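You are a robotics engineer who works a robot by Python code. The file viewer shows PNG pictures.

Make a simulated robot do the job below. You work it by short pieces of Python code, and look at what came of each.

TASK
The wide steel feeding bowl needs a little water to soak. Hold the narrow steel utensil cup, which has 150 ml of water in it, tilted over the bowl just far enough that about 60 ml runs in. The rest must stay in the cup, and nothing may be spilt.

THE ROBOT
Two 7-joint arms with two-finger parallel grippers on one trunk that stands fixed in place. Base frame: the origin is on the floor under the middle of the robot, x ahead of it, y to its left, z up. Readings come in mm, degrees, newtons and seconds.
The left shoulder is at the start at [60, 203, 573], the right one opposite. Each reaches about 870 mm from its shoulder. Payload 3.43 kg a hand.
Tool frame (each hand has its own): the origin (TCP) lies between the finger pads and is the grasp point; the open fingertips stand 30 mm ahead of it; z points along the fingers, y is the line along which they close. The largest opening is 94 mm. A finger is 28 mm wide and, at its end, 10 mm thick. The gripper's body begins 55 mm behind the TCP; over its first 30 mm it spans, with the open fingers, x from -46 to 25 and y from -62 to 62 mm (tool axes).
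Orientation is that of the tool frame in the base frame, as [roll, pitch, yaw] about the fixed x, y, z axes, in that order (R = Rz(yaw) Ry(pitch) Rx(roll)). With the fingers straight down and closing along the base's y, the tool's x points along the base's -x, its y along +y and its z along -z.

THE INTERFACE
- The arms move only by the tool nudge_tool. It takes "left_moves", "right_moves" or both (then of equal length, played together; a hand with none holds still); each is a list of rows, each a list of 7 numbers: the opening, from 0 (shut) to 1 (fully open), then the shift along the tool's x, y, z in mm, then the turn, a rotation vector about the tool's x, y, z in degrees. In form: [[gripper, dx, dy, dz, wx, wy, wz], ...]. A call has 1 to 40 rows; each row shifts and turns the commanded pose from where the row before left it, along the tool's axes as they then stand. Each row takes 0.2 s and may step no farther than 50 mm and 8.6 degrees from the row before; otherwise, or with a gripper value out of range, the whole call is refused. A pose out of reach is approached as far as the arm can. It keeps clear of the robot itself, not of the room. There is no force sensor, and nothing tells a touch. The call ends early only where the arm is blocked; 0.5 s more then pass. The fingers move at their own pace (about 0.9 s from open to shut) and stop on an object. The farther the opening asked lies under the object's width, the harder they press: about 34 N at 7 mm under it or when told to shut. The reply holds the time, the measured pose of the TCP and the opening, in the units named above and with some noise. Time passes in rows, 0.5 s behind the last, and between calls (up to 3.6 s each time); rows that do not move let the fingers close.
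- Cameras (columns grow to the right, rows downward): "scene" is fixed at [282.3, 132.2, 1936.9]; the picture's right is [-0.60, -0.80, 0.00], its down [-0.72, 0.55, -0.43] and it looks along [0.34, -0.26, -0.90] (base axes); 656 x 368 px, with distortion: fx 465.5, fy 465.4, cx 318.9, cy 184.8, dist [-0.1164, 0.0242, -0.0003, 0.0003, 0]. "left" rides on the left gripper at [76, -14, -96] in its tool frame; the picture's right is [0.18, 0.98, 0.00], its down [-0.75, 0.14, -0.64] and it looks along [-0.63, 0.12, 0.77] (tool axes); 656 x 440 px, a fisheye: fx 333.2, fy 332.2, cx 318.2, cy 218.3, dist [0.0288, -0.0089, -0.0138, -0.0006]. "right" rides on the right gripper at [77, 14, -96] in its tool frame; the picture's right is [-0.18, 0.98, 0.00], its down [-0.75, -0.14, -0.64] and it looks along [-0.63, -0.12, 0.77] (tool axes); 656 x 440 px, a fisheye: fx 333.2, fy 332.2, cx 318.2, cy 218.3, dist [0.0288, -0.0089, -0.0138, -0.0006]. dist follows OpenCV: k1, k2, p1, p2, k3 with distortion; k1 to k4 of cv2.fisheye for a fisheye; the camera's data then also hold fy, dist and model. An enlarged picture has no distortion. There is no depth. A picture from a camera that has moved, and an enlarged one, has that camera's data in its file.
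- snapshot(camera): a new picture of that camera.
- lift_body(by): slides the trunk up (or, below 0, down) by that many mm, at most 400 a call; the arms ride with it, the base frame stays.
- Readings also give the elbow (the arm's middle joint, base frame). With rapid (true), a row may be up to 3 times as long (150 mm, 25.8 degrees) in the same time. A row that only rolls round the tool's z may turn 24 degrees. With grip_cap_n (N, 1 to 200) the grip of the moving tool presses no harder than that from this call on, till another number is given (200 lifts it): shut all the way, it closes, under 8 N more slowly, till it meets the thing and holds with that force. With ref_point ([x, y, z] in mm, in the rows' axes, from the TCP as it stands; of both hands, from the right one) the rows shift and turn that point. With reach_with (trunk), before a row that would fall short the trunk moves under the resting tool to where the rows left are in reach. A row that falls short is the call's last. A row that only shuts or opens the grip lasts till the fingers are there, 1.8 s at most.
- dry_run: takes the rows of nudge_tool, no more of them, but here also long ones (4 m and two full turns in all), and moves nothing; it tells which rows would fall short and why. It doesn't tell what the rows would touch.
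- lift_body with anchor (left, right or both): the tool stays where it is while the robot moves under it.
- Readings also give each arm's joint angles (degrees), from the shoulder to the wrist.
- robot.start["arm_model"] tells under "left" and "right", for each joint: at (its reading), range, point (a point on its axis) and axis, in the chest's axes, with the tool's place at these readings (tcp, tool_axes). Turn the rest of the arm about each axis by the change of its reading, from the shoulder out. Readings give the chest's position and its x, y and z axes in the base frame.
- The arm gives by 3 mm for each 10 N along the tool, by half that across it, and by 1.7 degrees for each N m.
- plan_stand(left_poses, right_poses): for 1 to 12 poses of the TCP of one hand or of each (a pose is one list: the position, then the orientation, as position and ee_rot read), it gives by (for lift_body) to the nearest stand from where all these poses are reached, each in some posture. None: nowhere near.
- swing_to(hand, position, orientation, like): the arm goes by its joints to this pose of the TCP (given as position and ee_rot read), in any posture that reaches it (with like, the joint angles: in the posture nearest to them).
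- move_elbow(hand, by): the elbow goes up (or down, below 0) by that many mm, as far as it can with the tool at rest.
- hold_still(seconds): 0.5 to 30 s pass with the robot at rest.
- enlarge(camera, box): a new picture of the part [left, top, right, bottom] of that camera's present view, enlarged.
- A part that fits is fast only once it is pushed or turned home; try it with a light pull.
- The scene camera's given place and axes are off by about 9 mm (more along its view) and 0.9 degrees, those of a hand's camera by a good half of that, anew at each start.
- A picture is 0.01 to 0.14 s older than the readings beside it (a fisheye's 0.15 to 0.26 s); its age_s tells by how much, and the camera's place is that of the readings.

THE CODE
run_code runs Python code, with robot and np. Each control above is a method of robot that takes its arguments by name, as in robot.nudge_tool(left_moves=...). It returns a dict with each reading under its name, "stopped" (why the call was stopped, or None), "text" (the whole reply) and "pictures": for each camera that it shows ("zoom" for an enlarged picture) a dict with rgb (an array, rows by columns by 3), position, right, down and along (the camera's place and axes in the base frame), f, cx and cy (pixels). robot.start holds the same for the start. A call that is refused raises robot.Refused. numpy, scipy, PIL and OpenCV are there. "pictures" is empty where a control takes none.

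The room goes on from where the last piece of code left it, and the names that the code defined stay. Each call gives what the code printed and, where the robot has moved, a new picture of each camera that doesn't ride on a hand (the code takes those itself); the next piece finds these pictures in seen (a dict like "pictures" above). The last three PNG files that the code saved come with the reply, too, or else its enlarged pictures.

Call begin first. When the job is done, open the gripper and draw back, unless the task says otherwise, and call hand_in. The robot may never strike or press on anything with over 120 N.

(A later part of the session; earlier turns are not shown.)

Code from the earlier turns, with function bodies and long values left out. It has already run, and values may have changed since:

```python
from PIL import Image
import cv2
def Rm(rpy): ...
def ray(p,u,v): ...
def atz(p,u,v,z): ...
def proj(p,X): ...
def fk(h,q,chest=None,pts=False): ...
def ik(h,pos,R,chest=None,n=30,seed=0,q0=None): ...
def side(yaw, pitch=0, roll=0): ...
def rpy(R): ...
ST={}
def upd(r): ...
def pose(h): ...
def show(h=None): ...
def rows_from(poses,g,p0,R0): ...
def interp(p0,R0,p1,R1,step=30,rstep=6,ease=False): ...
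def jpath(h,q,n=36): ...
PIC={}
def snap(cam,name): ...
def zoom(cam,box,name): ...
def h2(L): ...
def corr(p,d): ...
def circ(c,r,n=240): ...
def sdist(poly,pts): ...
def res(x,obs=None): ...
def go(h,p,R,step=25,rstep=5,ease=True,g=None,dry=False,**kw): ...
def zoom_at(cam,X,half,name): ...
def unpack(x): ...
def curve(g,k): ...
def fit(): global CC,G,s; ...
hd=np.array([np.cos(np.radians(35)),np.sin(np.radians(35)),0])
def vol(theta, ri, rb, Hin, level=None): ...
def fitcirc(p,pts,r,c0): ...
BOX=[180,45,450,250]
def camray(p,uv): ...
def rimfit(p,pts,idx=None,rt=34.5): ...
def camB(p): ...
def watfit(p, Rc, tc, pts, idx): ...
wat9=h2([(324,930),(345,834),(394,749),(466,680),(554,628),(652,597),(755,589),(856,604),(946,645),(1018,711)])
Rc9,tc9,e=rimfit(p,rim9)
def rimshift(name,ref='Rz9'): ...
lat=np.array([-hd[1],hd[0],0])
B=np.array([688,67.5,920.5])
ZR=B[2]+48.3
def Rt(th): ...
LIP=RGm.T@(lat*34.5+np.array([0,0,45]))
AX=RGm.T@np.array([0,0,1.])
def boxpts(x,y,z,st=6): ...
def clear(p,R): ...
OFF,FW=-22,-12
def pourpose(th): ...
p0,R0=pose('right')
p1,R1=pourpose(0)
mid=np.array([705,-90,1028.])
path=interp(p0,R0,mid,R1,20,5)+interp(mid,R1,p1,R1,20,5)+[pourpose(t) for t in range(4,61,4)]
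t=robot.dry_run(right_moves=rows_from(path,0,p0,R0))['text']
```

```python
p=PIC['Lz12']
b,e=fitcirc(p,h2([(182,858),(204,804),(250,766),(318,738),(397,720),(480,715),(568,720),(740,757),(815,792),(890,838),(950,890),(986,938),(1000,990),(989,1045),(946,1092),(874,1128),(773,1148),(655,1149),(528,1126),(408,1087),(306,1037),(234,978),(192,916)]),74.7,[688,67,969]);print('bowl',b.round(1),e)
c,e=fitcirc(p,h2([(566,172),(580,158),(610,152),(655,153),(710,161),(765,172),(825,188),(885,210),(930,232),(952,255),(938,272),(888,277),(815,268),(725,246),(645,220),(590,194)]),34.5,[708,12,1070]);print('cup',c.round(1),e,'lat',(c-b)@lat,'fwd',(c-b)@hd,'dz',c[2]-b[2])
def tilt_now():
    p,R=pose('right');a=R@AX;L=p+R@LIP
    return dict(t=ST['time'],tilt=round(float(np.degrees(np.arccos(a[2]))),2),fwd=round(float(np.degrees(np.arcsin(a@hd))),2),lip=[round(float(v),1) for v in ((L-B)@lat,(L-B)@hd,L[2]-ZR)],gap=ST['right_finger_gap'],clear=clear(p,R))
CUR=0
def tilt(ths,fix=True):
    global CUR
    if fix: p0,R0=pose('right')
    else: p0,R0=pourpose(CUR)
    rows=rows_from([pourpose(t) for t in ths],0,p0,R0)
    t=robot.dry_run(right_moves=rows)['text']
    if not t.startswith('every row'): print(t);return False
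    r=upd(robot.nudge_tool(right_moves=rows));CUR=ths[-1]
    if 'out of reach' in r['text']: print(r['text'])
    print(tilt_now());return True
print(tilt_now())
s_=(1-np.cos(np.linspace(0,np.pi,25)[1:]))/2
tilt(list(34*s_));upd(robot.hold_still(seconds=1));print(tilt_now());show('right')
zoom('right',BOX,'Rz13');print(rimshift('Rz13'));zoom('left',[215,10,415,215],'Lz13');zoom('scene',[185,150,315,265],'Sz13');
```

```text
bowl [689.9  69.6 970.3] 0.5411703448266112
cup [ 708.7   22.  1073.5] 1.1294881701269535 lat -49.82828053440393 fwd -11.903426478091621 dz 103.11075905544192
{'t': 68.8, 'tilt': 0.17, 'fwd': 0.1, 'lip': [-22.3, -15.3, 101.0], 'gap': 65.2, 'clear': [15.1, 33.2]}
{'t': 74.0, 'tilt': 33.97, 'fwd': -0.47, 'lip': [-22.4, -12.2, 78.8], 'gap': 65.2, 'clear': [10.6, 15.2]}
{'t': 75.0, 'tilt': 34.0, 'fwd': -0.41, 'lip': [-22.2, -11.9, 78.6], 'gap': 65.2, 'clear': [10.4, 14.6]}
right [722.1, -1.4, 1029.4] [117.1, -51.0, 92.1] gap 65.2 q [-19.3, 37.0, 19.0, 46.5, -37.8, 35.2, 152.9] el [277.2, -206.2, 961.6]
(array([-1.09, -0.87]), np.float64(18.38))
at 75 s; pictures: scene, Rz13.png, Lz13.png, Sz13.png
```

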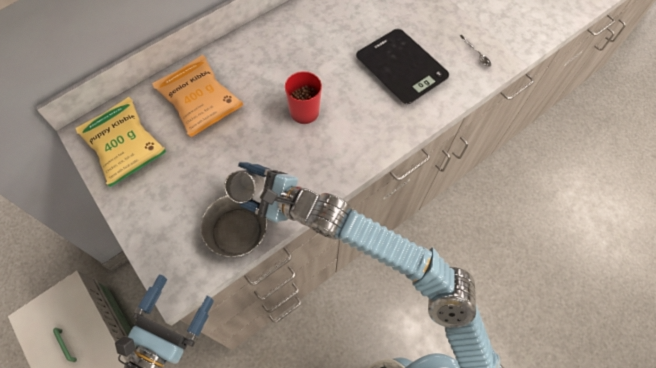

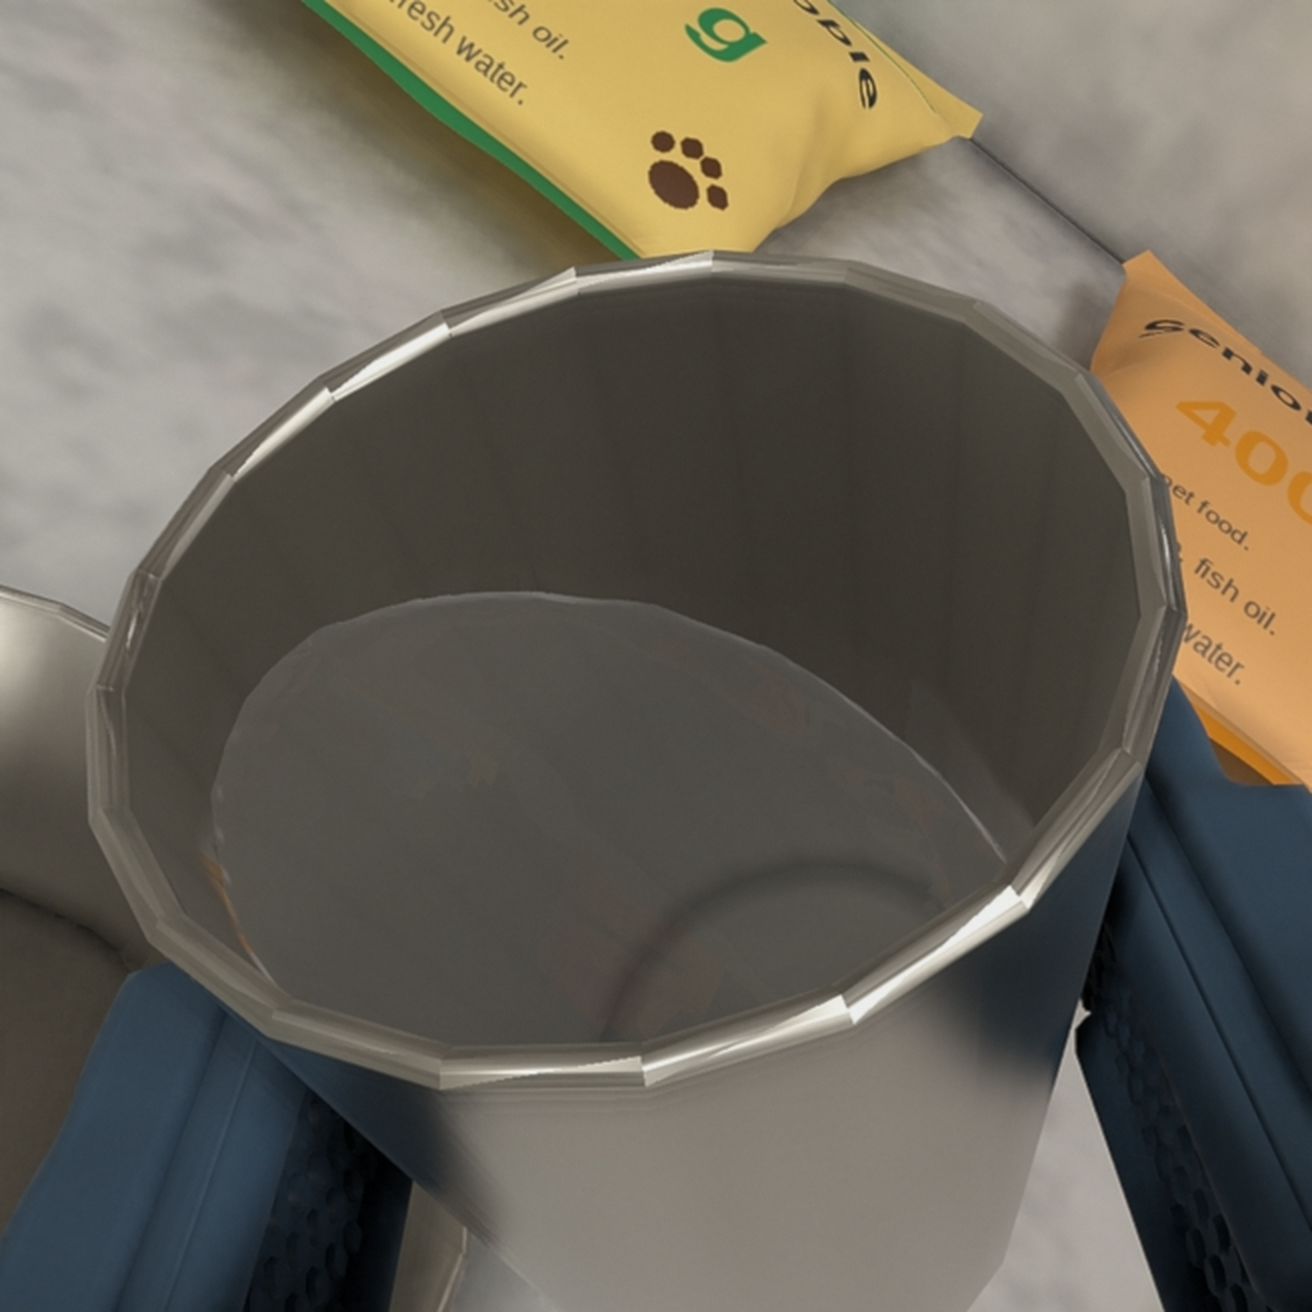

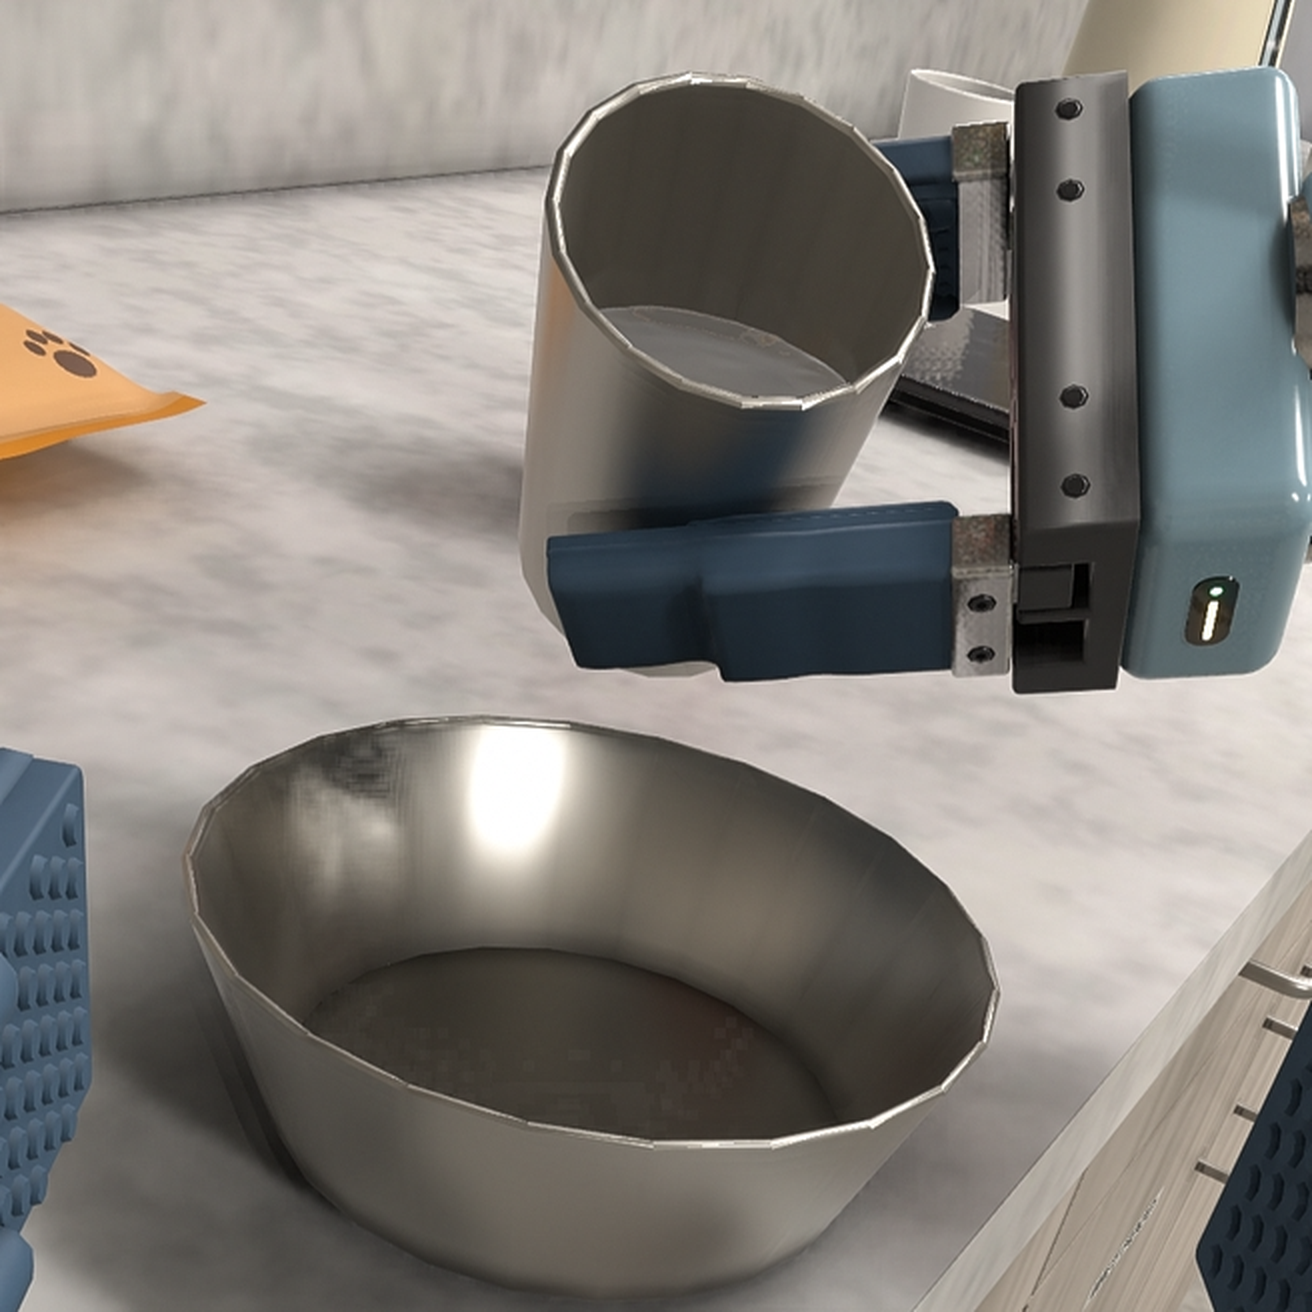

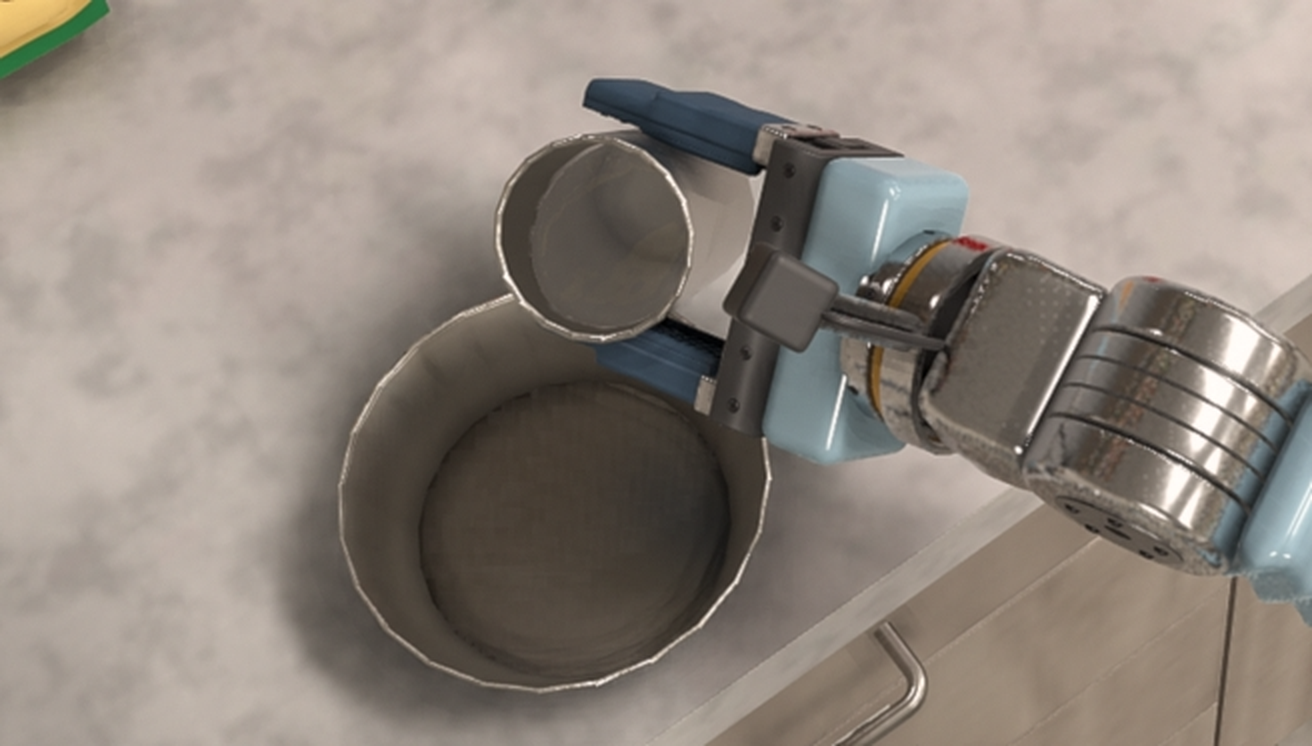

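```python
for off,f in ((-8,-12),(-2,-12),(4,-12),(-2,-18)):
    out=[]
    for th in (0,20,30,34,38,42,46,50,54,58):
        for h in range(120,10,-1):
            L=B+lat*off+hd*f;L[2]=ZR+h;p=L-Rt(th)@LIP
            if min(clear(p,Rt(th)))<7: break
        out.append((th,h+1))
    print(off,f,out)
# true size of the gripper's rail from the left picture
p,R=pose('right');pc=PIC['Lz13']
img=cv2.resize(pc['rgb'],(1312,1312)).copy()
for box,col in ((((-46,25),(-62,62),(-85,-55)),(255,0,0)),(((-25,25),(-52,52),(-75,-55)),(0,255,0))):
    cs=np.array([[x,y,z] for x in box[0] for y in box[1] for z in box[2]],float)
    uv=(proj(pc,cs@R.T+p)+.5)*2
    for i in range(8):
        for j in range(i):
            if (cs[i]!=cs[j]).sum()==1: cv2.line(img,tuple(uv[i].astype(int)),tuple(uv[j].astype(int)),col,1)
Image.fromarray(img).save('ov.png')
```

```text
-8 -12 [(0, 93), (20, 79), (30, 74), (34, 72), (38, 69), (42, 67), (46, 63), (50, 60), (54, 56), (58, 53)]
-2 -12 [(0, 85), (20, 79), (30, 77), (34, 73), (38, 71), (42, 67), (46, 65), (50, 61), (54, 58), (58, 56)]
4 -12 [(0, 76), (20, 79), (30, 78), (34, 76), (38, 72), (42, 70), (46, 67), (50, 64), (54, 61), (58, 57)]
-2 -18 [(0, 91), (20, 79), (30, 73), (34, 71), (38, 68), (42, 65), (46, 62), (50, 58), (54, 53), (58, 50)]
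at 75 s; pictures: ov.png
```

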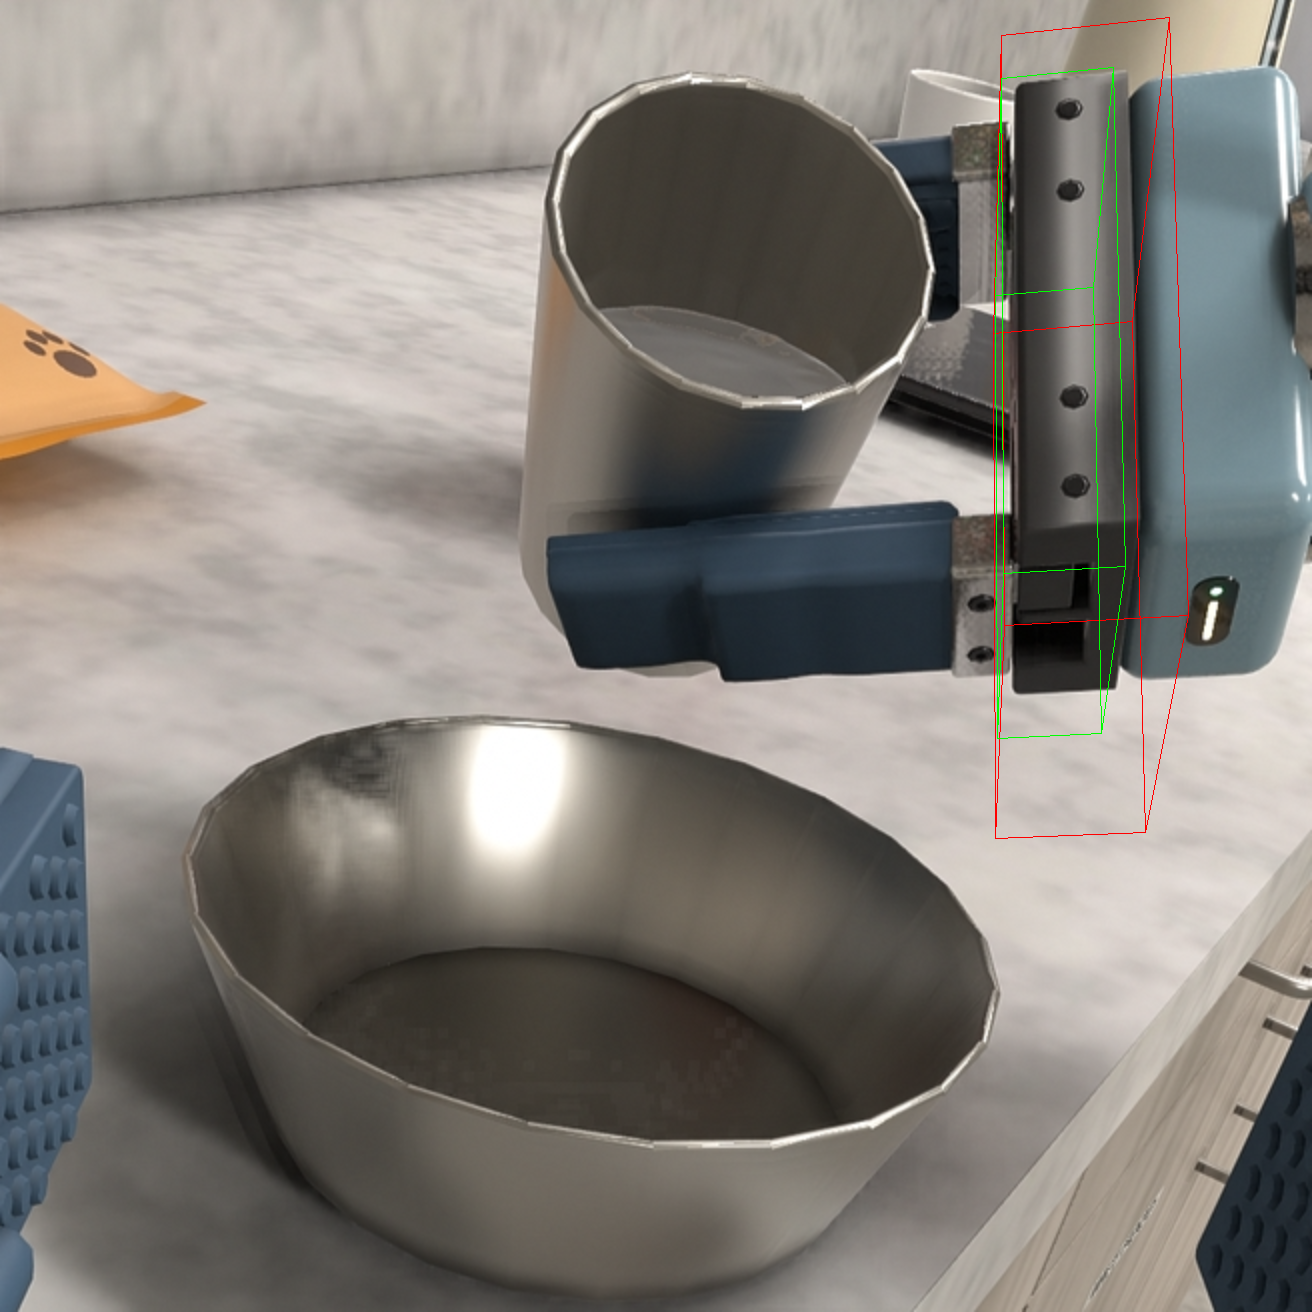

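```python
hand=np.concatenate([boxpts((-27,27),(-50,50),(-120,-55)),boxpts((-46,-25),(-38,38),(-90,-55)),boxpts((-45,45),(-45,45),(-240,-120),10),boxpts((-14,14),(-51,-33),(-55,30),4),boxpts((-14,14),(33,51),(-55,30),4)])
def pourpose(th):
    h=np.interp(th,[0,20,30,34,38,42,46,50,54,58],[102,90,79,74,68,64,62,59,56,53])
    L=B+lat*(-4)+hd*(-8);L[2]=ZR+h;R=Rt(th);return L-R@LIP,R
print([(t,clear(*pourpose(t))) for t in (0,15,25,34,38,42,46,50,54,58)])
assert min(min(clear(*pourpose(t))) for t in range(0,59,2))>5.5
go('right',*pourpose(34),step=3);upd(robot.hold_still(seconds=0.7));print(tilt_now())
LB=[215,10,415,215]
if tilt(list(np.linspace(34,45,15)[1:])):
    zoom('left',LB,'Lz14a')
    upd(robot.hold_still(seconds=2));print(tilt_now())
    zoom('left',LB,'Lz14b');zoom('right',[120,45,450,300],'Rz14')
```

```text
[(0, [17.3, 33.0]), (15, [19.5, 25.8]), (25, [16.8, 21.8]), (34, [11.8, 18.6]), (38, [8.5, 17.4]), (42, [7.0, 15.9]), (46, [7.5, 15.7]), (50, [8.1, 14.7]), (54, [10.1, 14.1]), (58, [13.1, 14.1])]
right [714.7, 16.6, 1023.5] [117.9, -50.5, 91.0] gap 65.2 q [-22.2, 36.6, 16.2, 48.4, -39.7, 34.9, 156.8] el [270.7, -196.3, 963.7]
{'t': 78.2, 'tilt': 34.14, 'fwd': 0.44, 'lip': [-3.3, -6.9, 72.5], 'gap': 65.2, 'clear': [11.1, 17.3]}
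{'t': 81.4, 'tilt': 44.66, 'fwd': -0.3, 'lip': [-4.5, -7.4, 65.0], 'gap': 65.2, 'clear': [9.2, 17.8]}
{'t': 84.2, 'tilt': 44.66, 'fwd': -0.3, 'lip': [-5.0, -7.6, 65.3], 'gap': 65.2, 'clear': [9.3, 18.1]}
at 84 s; pictures: scene, Lz14a.png, Lz14b.png, Rz14.png
```

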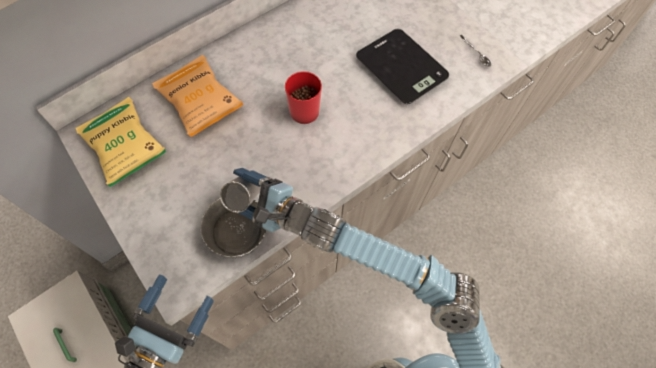

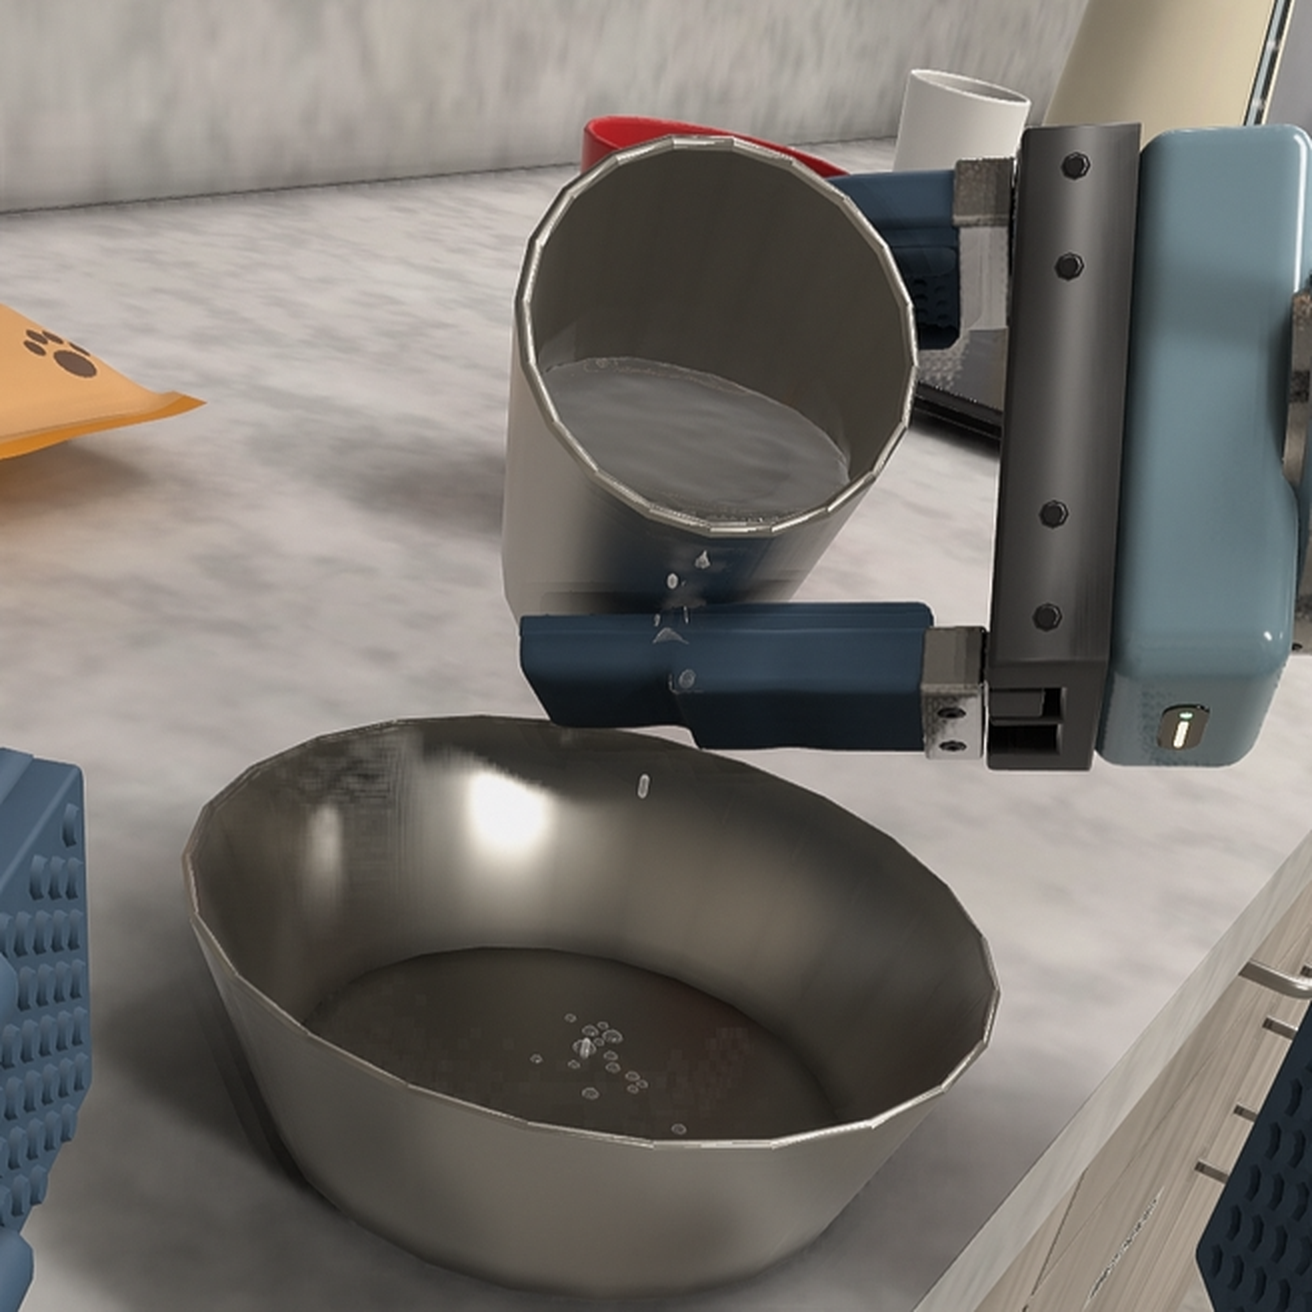

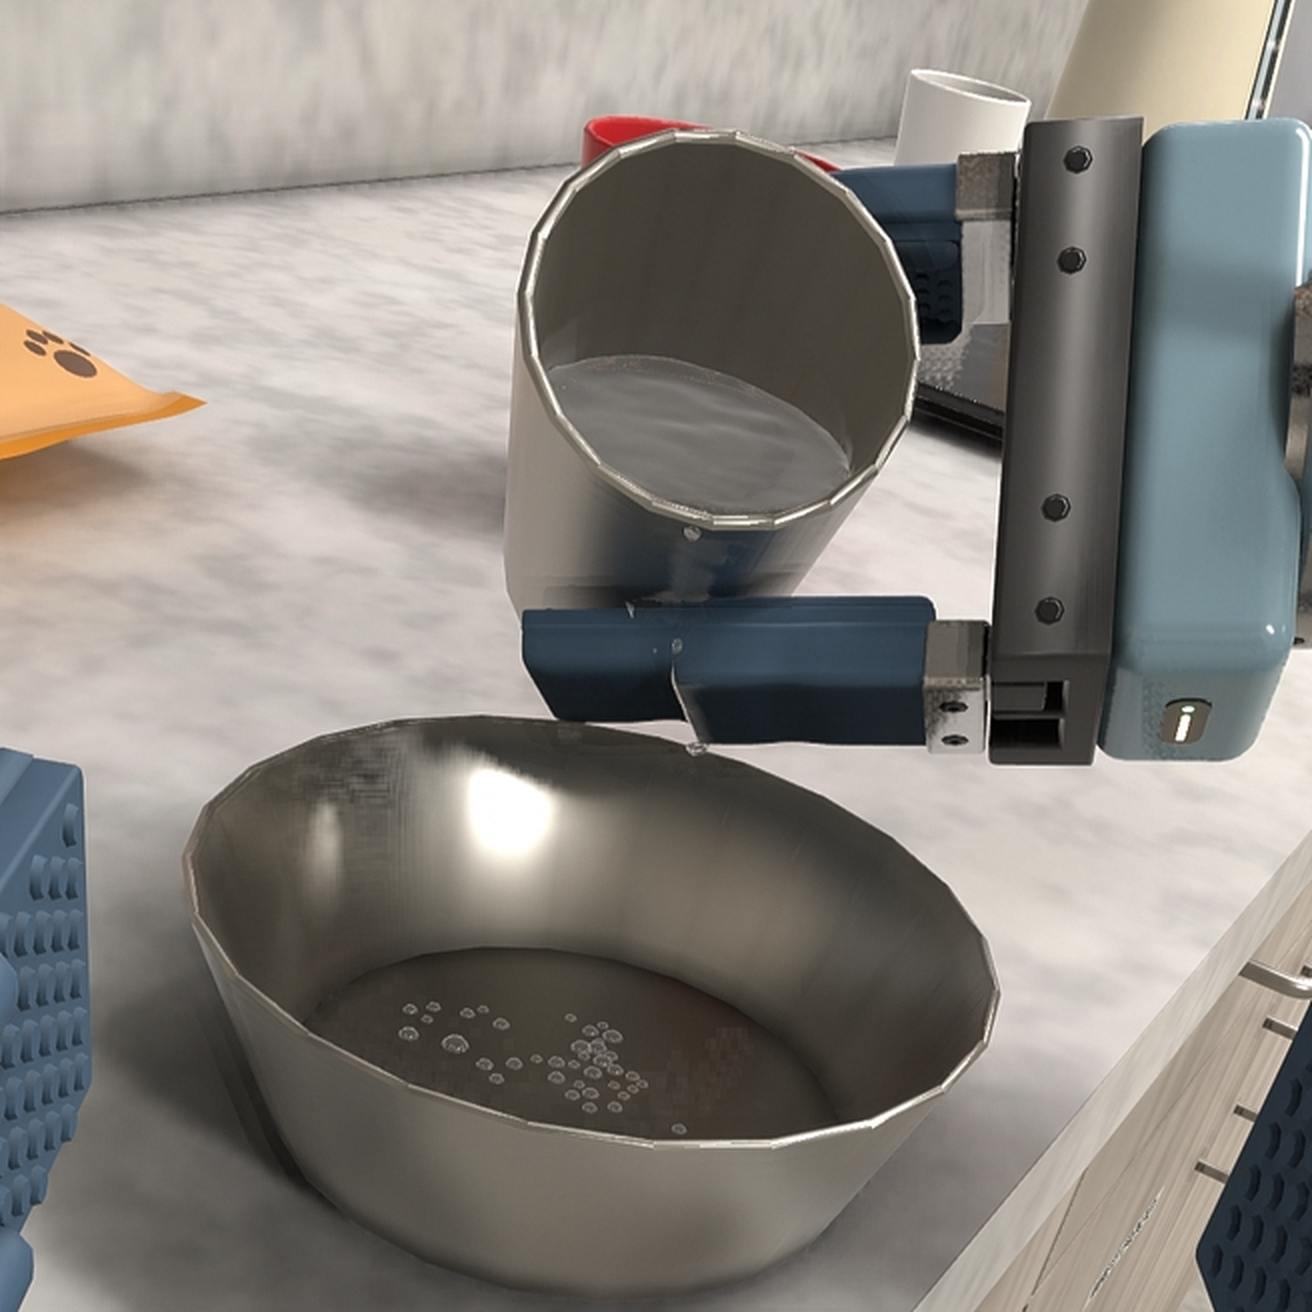

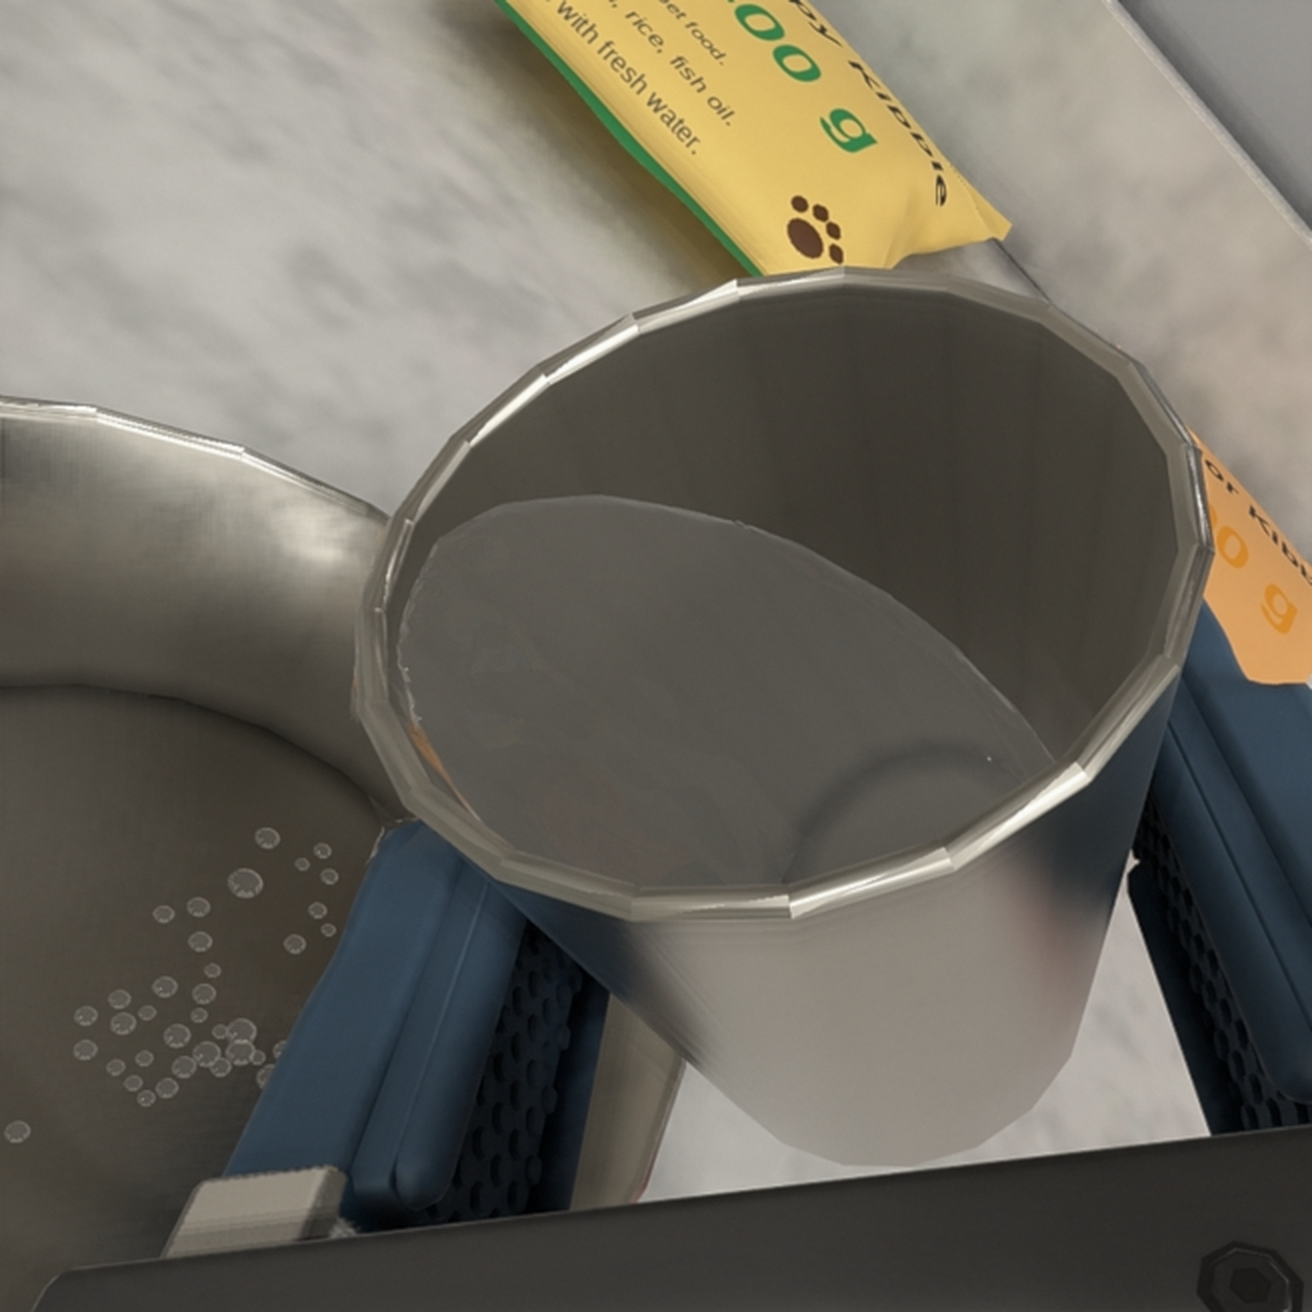

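```python
SL=0.064;FD=84.5
def rin(z): return 30.3+SL*(z+29.5)
def volplane(n,d):
    # volume of cup (cup frame) below plane n.x=d
    z=-FD+(np.arange(600)+.5)/600*(FD+1);r=rin(z);m=np.hypot(n[0],n[1])+1e-9
    x=np.clip((n[2]*z-d)/m/r,-1,1)
    return (r**2*(np.arccos(x)-x*np.sqrt(1-x*x))).sum()*(FD+1)/600/1000
def gauge(name,pts):
    p=PIC[name];D=camray(p,h2(pts))@Rc9;o=-Rc9.T@tc9;n=Rc9.T@(camB(p).T@np.array([0,0,1.]));P=[]
    for d in D:
        r0=rin(o[2]);k=SL*d[2]
        a=d[0]**2+d[1]**2-k*k;b=2*(o[0]*d[0]+o[1]*d[1]-r0*k);c=o[0]**2+o[1]**2-r0*r0
        P.append(o+d*(-b+np.sqrt(b*b-4*a*c))/2/a)
    h=np.array(P)@n
    lipd=0.7*n[2]-33.2*np.hypot(n[0],n[1])
    return dict(tilt=np.degrees(np.arccos(n[2])).round(2),V=round(volplane(n,h.mean()),1),h=(h-h.mean()).round(1),head=round(h.mean()-lipd,2))
g0=gauge('Rz9',wat9*2+.5);print(g0)
print(gauge('Rz13',[(250,690),(310,635),(380,606),(460,594),(550,594),(650,604),(760,643),(830,685),(905,742),(960,800),(1003,860)]))
print(gauge('Rz14',[(437,540),(500,505),(597,494),(670,505),(740,522),(815,555),(890,596),(960,650),(1020,715),(1050,755)]))
for head in (0,1,2):
    print(head,[(t,round(volplane(np.array([-np.sin(np.radians(t)),0,np.cos(np.radians(t))]),0.7*np.cos(np.radians(t))-33.2*np.sin(np.radians(t))+head)*150/g0['V'])) for t in (42,44,45,48,52,54,55,56,57,58,59,60)])
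```

```text
{'tilt': np.float64(0.16), 'V': np.float64(141.1), 'h': array([-0.2, -0.1,  0. , -0. ,  0. ,  0. , -0. ,  0.1,  0.1,  0. ]), 'head': np.float64(-30.04)}
{'tilt': np.float64(33.91), 'V': np.float64(137.6), 'h': array([-1. , -0.8, -0.8, -0.9, -0.8,  0.3,  0.7,  0.6,  0.7,  0.7,  1.2]), 'head': np.float64(-7.86)}
{'tilt': np.float64(44.41), 'V': np.float64(137.5), 'h': array([-1. , -0.8, -0.6, -0.6, -0.1, -0.1,  0.5,  0.8,  0.7,  1.2]), 'head': np.float64(0.14)}
0 [(42, 153), (44, 147), (45, 144), (48, 133), (52, 118), (54, 109), (55, 104), (56, 100), (57, 95), (58, 90), (59, 85), (60, 81)]
1 [(42, 157), (44, 151), (45, 148), (48, 138), (52, 122), (54, 114), (55, 109), (56, 105), (57, 100), (58, 95), (59, 90), (60, 86)]
2 [(42, 162), (44, 155), (45, 152), (48, 142), (52, 127), (54, 119), (55, 115), (56, 110), (57, 105), (58, 100), (59, 96), (60, 91)]
at 84 s; pictures: none, as the robot has not moved
```

```python
RB=[120,45,450,300]
if tilt(list(np.linspace(44.7,56.5,14)[1:])):
    zoom('left',LB,'Lz15a')
    upd(robot.hold_still(seconds=4));print(tilt_now())
    zoom('left',LB,'Lz15b');zoom('right',RB,'Rz15')
```

```text
{'t': 87.2, 'tilt': 56.43, 'fwd': 0.09, 'lip': [-3.0, -7.6, 53.9], 'gap': 65.1, 'clear': [11.3, 13.6]}
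{'t': 92.3, 'tilt': 56.43, 'fwd': 0.09, 'lip': [-3.5, -7.8, 53.9], 'gap': 65.1, 'clear': [11.5, 13.7]}
at 93 s; pictures: scene, Lz15a.png, Lz15b.png, Rz15.png
```

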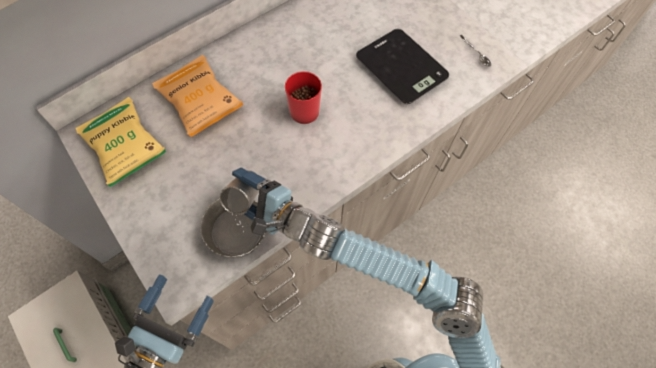

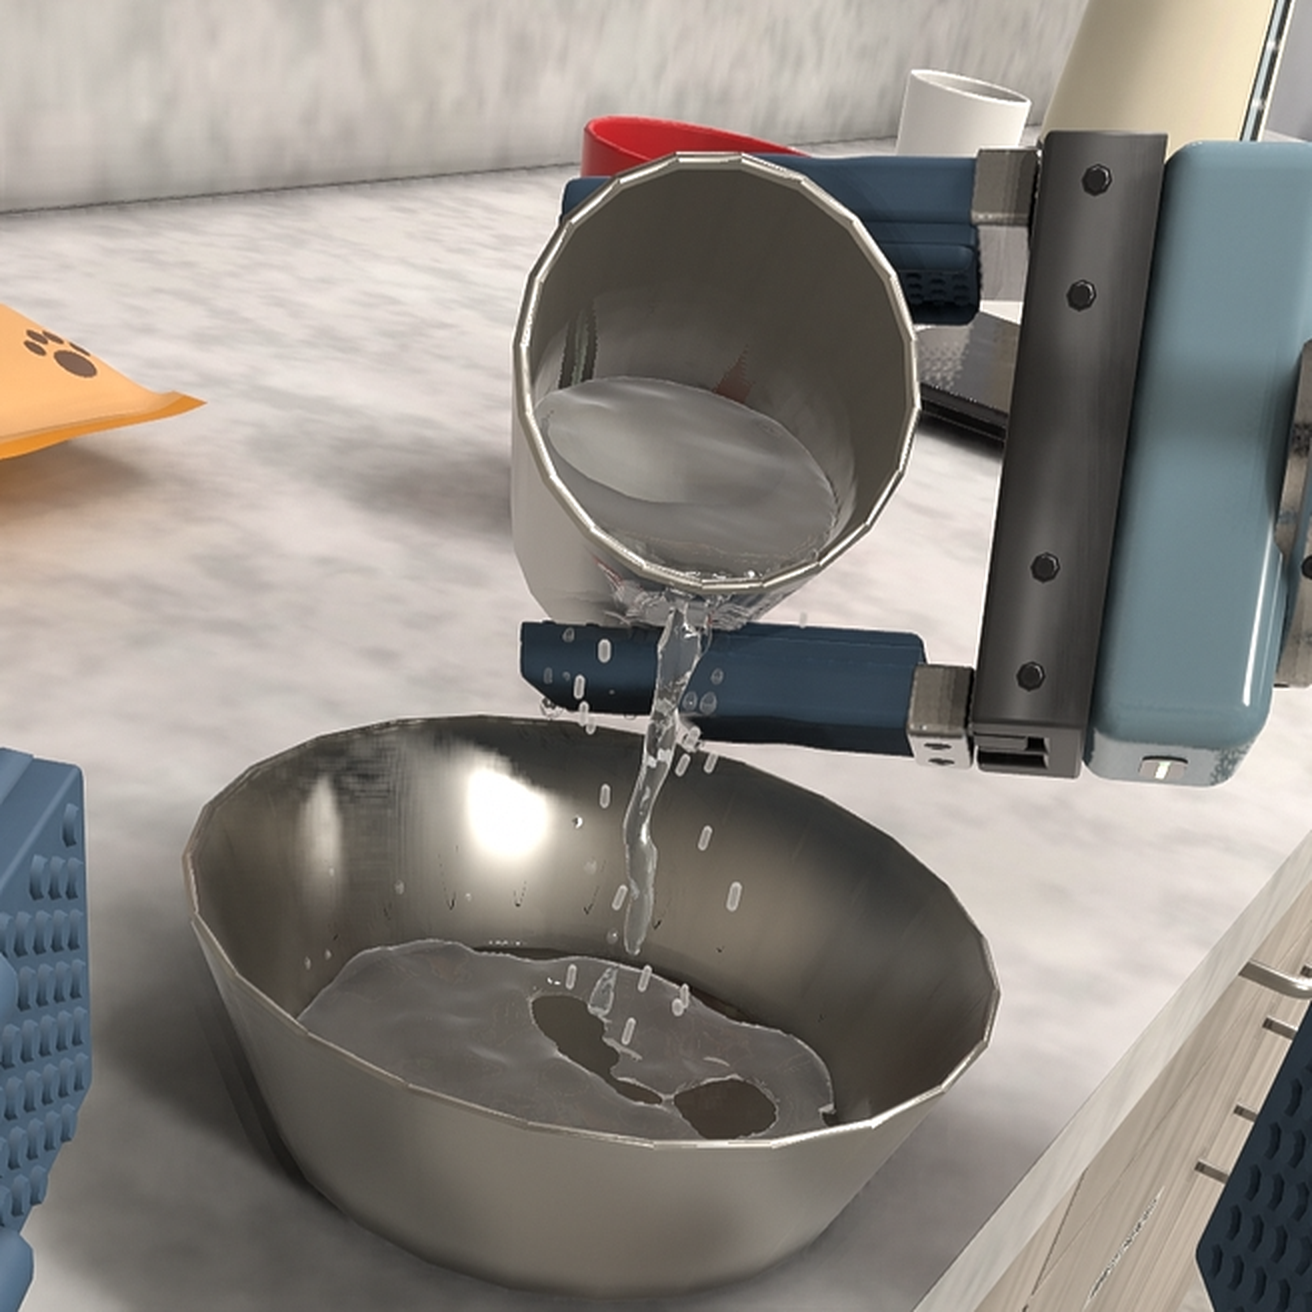

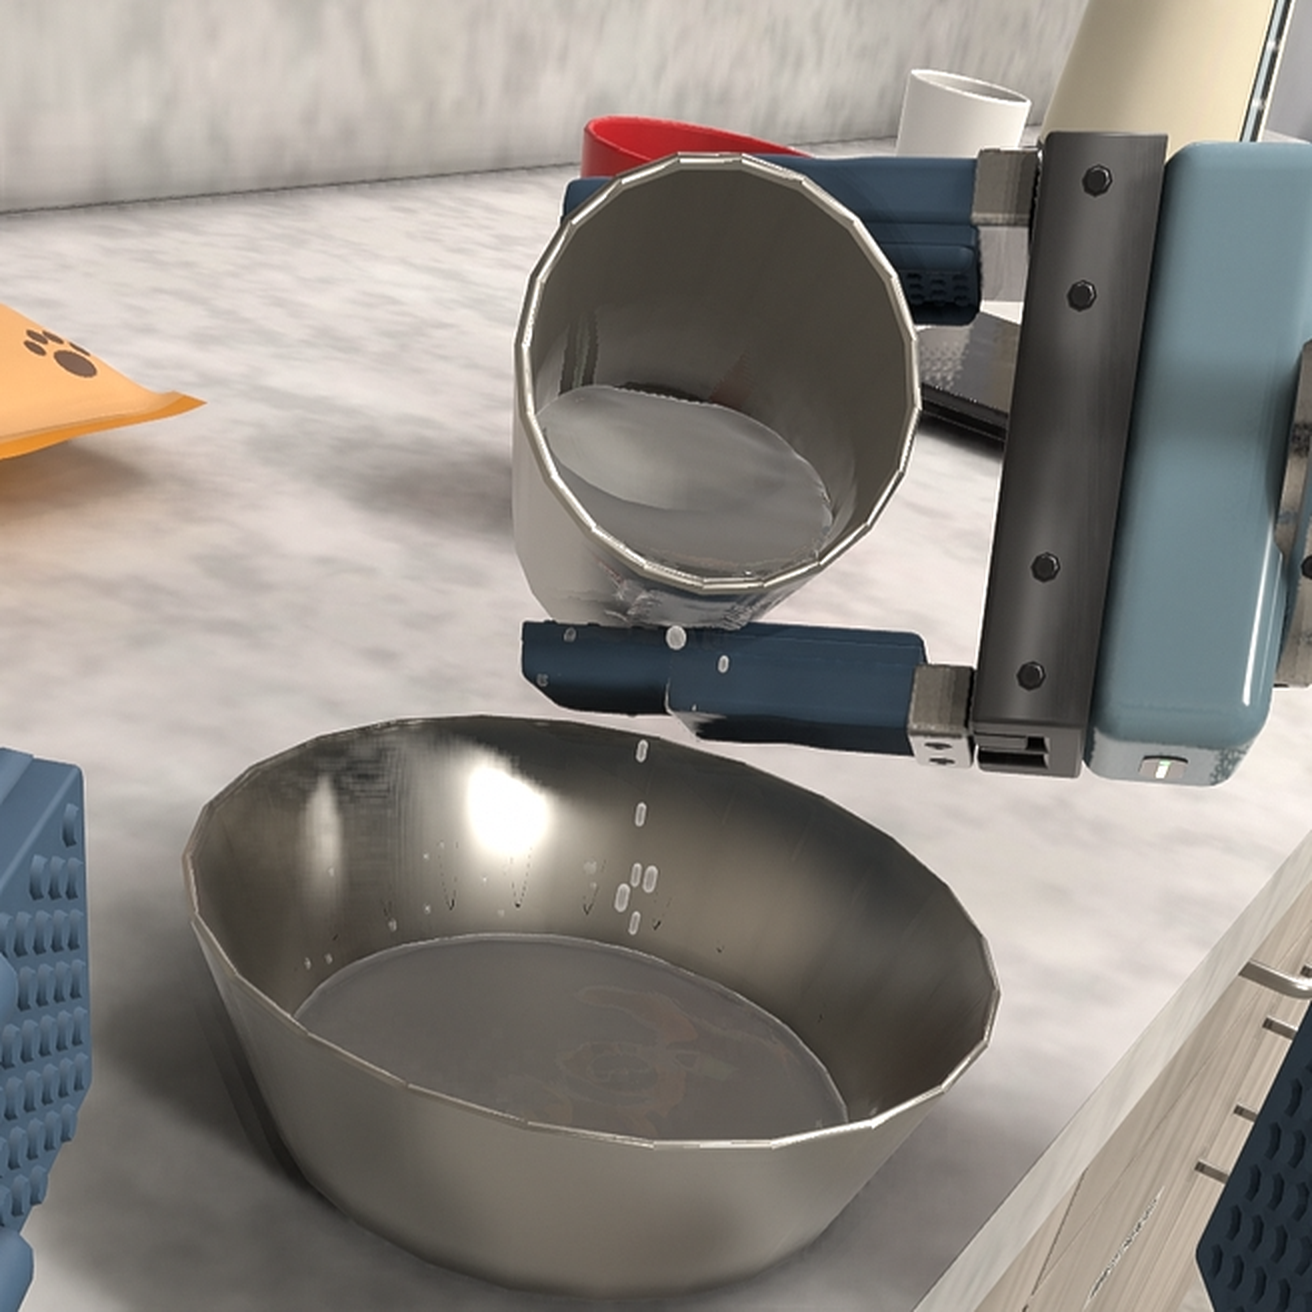

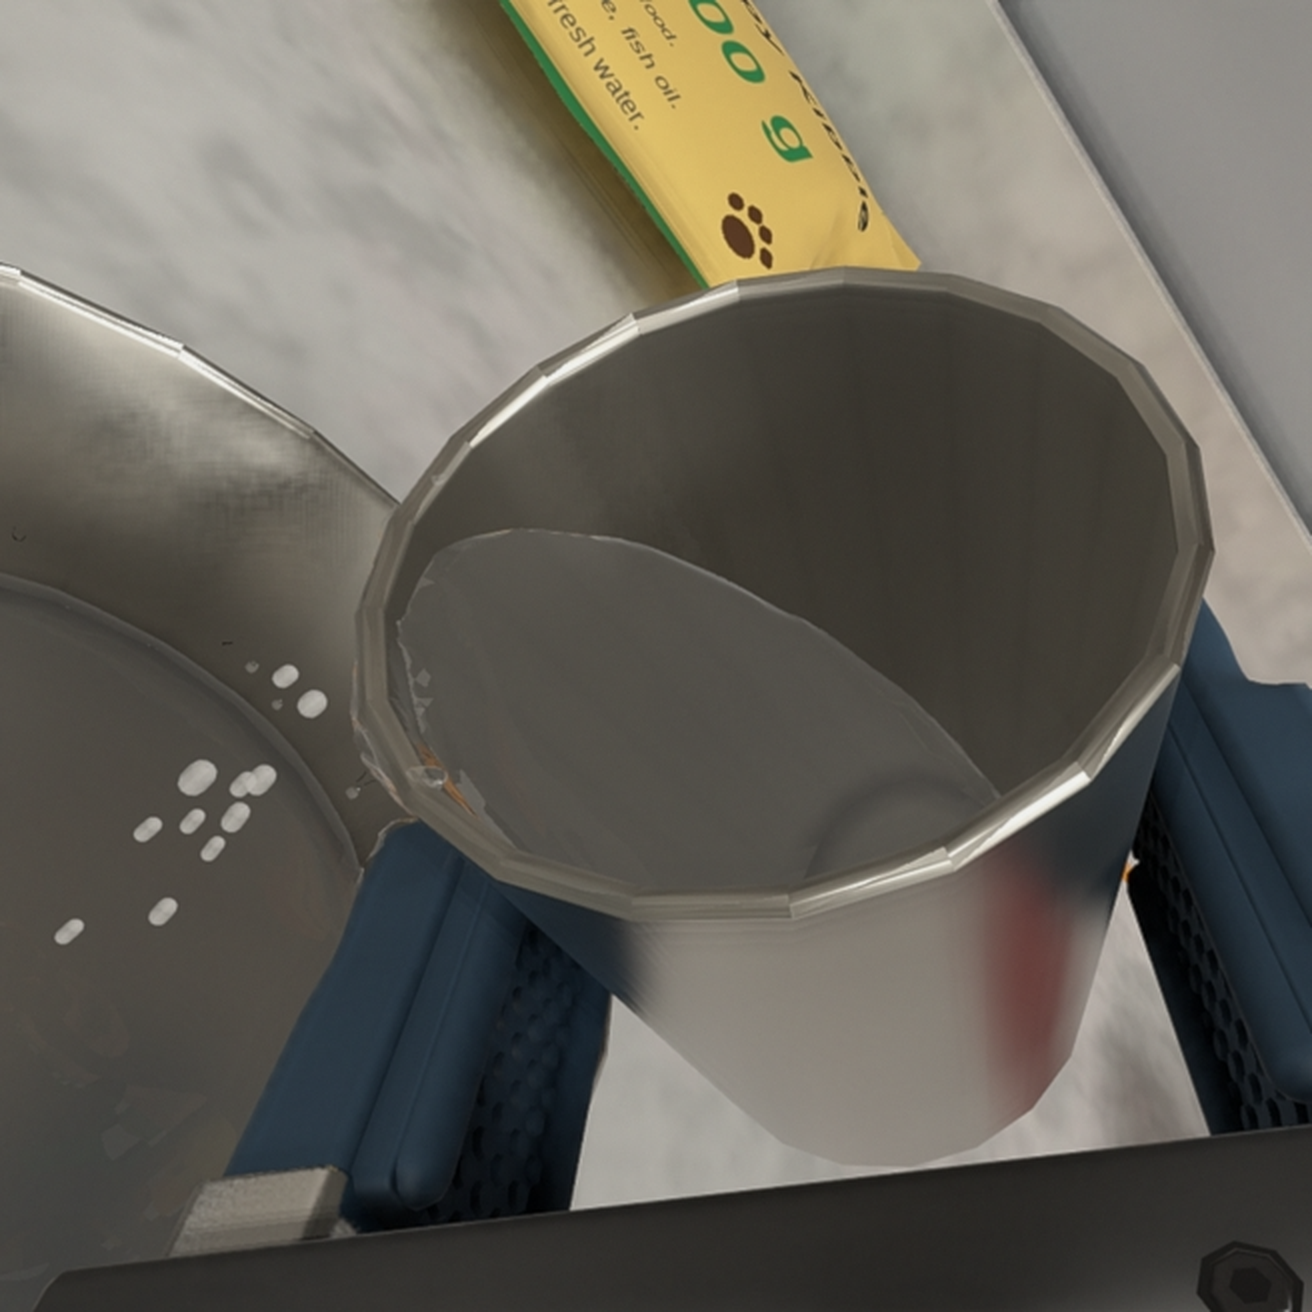

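```python
g=gauge('Rz15',[(437,553),(520,529),(590,535),(660,550),(735,583),(800,617),(870,665),(930,716),(975,765),(998,797)]);print(g,'left ml',g['V']*150/137.6)
def pourpose(th):
    h=np.interp(th,[0,20,30,34,38,42,46,50,54,58,62],[102,90,79,74,68,64,62,59,56,53,51])
    L=B+lat*(8)+hd*(-8);L[2]=ZR+h;R=Rt(th);return L-R@LIP,R
print([(t,clear(*pourpose(t))) for t in (0,15,25,34,38,42,46,50,54,58,61)])
p,R=pose('right')
go('right',p+lat*11,R,step=2)
upd(robot.hold_still(seconds=2));print(tilt_now())
zoom('left',LB,'Lz16');zoom('right',RB,'Rz16');zoom('scene',[185,160,305,270],'Sz16');
```

```text
{'tilt': np.float64(56.27), 'V': np.float64(98.6), 'h': array([-1.7, -1.5, -1.2, -0.6, -0.3,  0.3,  0.9,  1.4,  1.5,  1.2]), 'head': np.float64(1.25)} left ml 107.48546511627907
[(0, [24.2, 33.0]), (15, [22.8, 25.7]), (25, [21.1, 21.0]), (34, [16.8, 16.3]), (38, [13.7, 14.0]), (42, [12.7, 14.0]), (46, [13.2, 15.9]), (50, [13.1, 14.8]), (54, [13.2, 13.8]), (58, [13.6, 13.1]), (61, [15.2, 13.6])]
right [709.1, 22.0, 1026.1] [103.4, -31.0, 100.9] gap 65.1 q [-28.8, 33.1, 5.4, 58.3, -54.4, 25.3, 156.5] el [250.1, -192.8, 980.7]
{'t': 101.0, 'tilt': 56.43, 'fwd': 0.09, 'lip': [8.1, -7.7, 52.4], 'gap': 65.1, 'clear': [12.0, 11.8]}
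at 103 s; pictures: scene, Lz16.png, Rz16.png, Sz16.png
```

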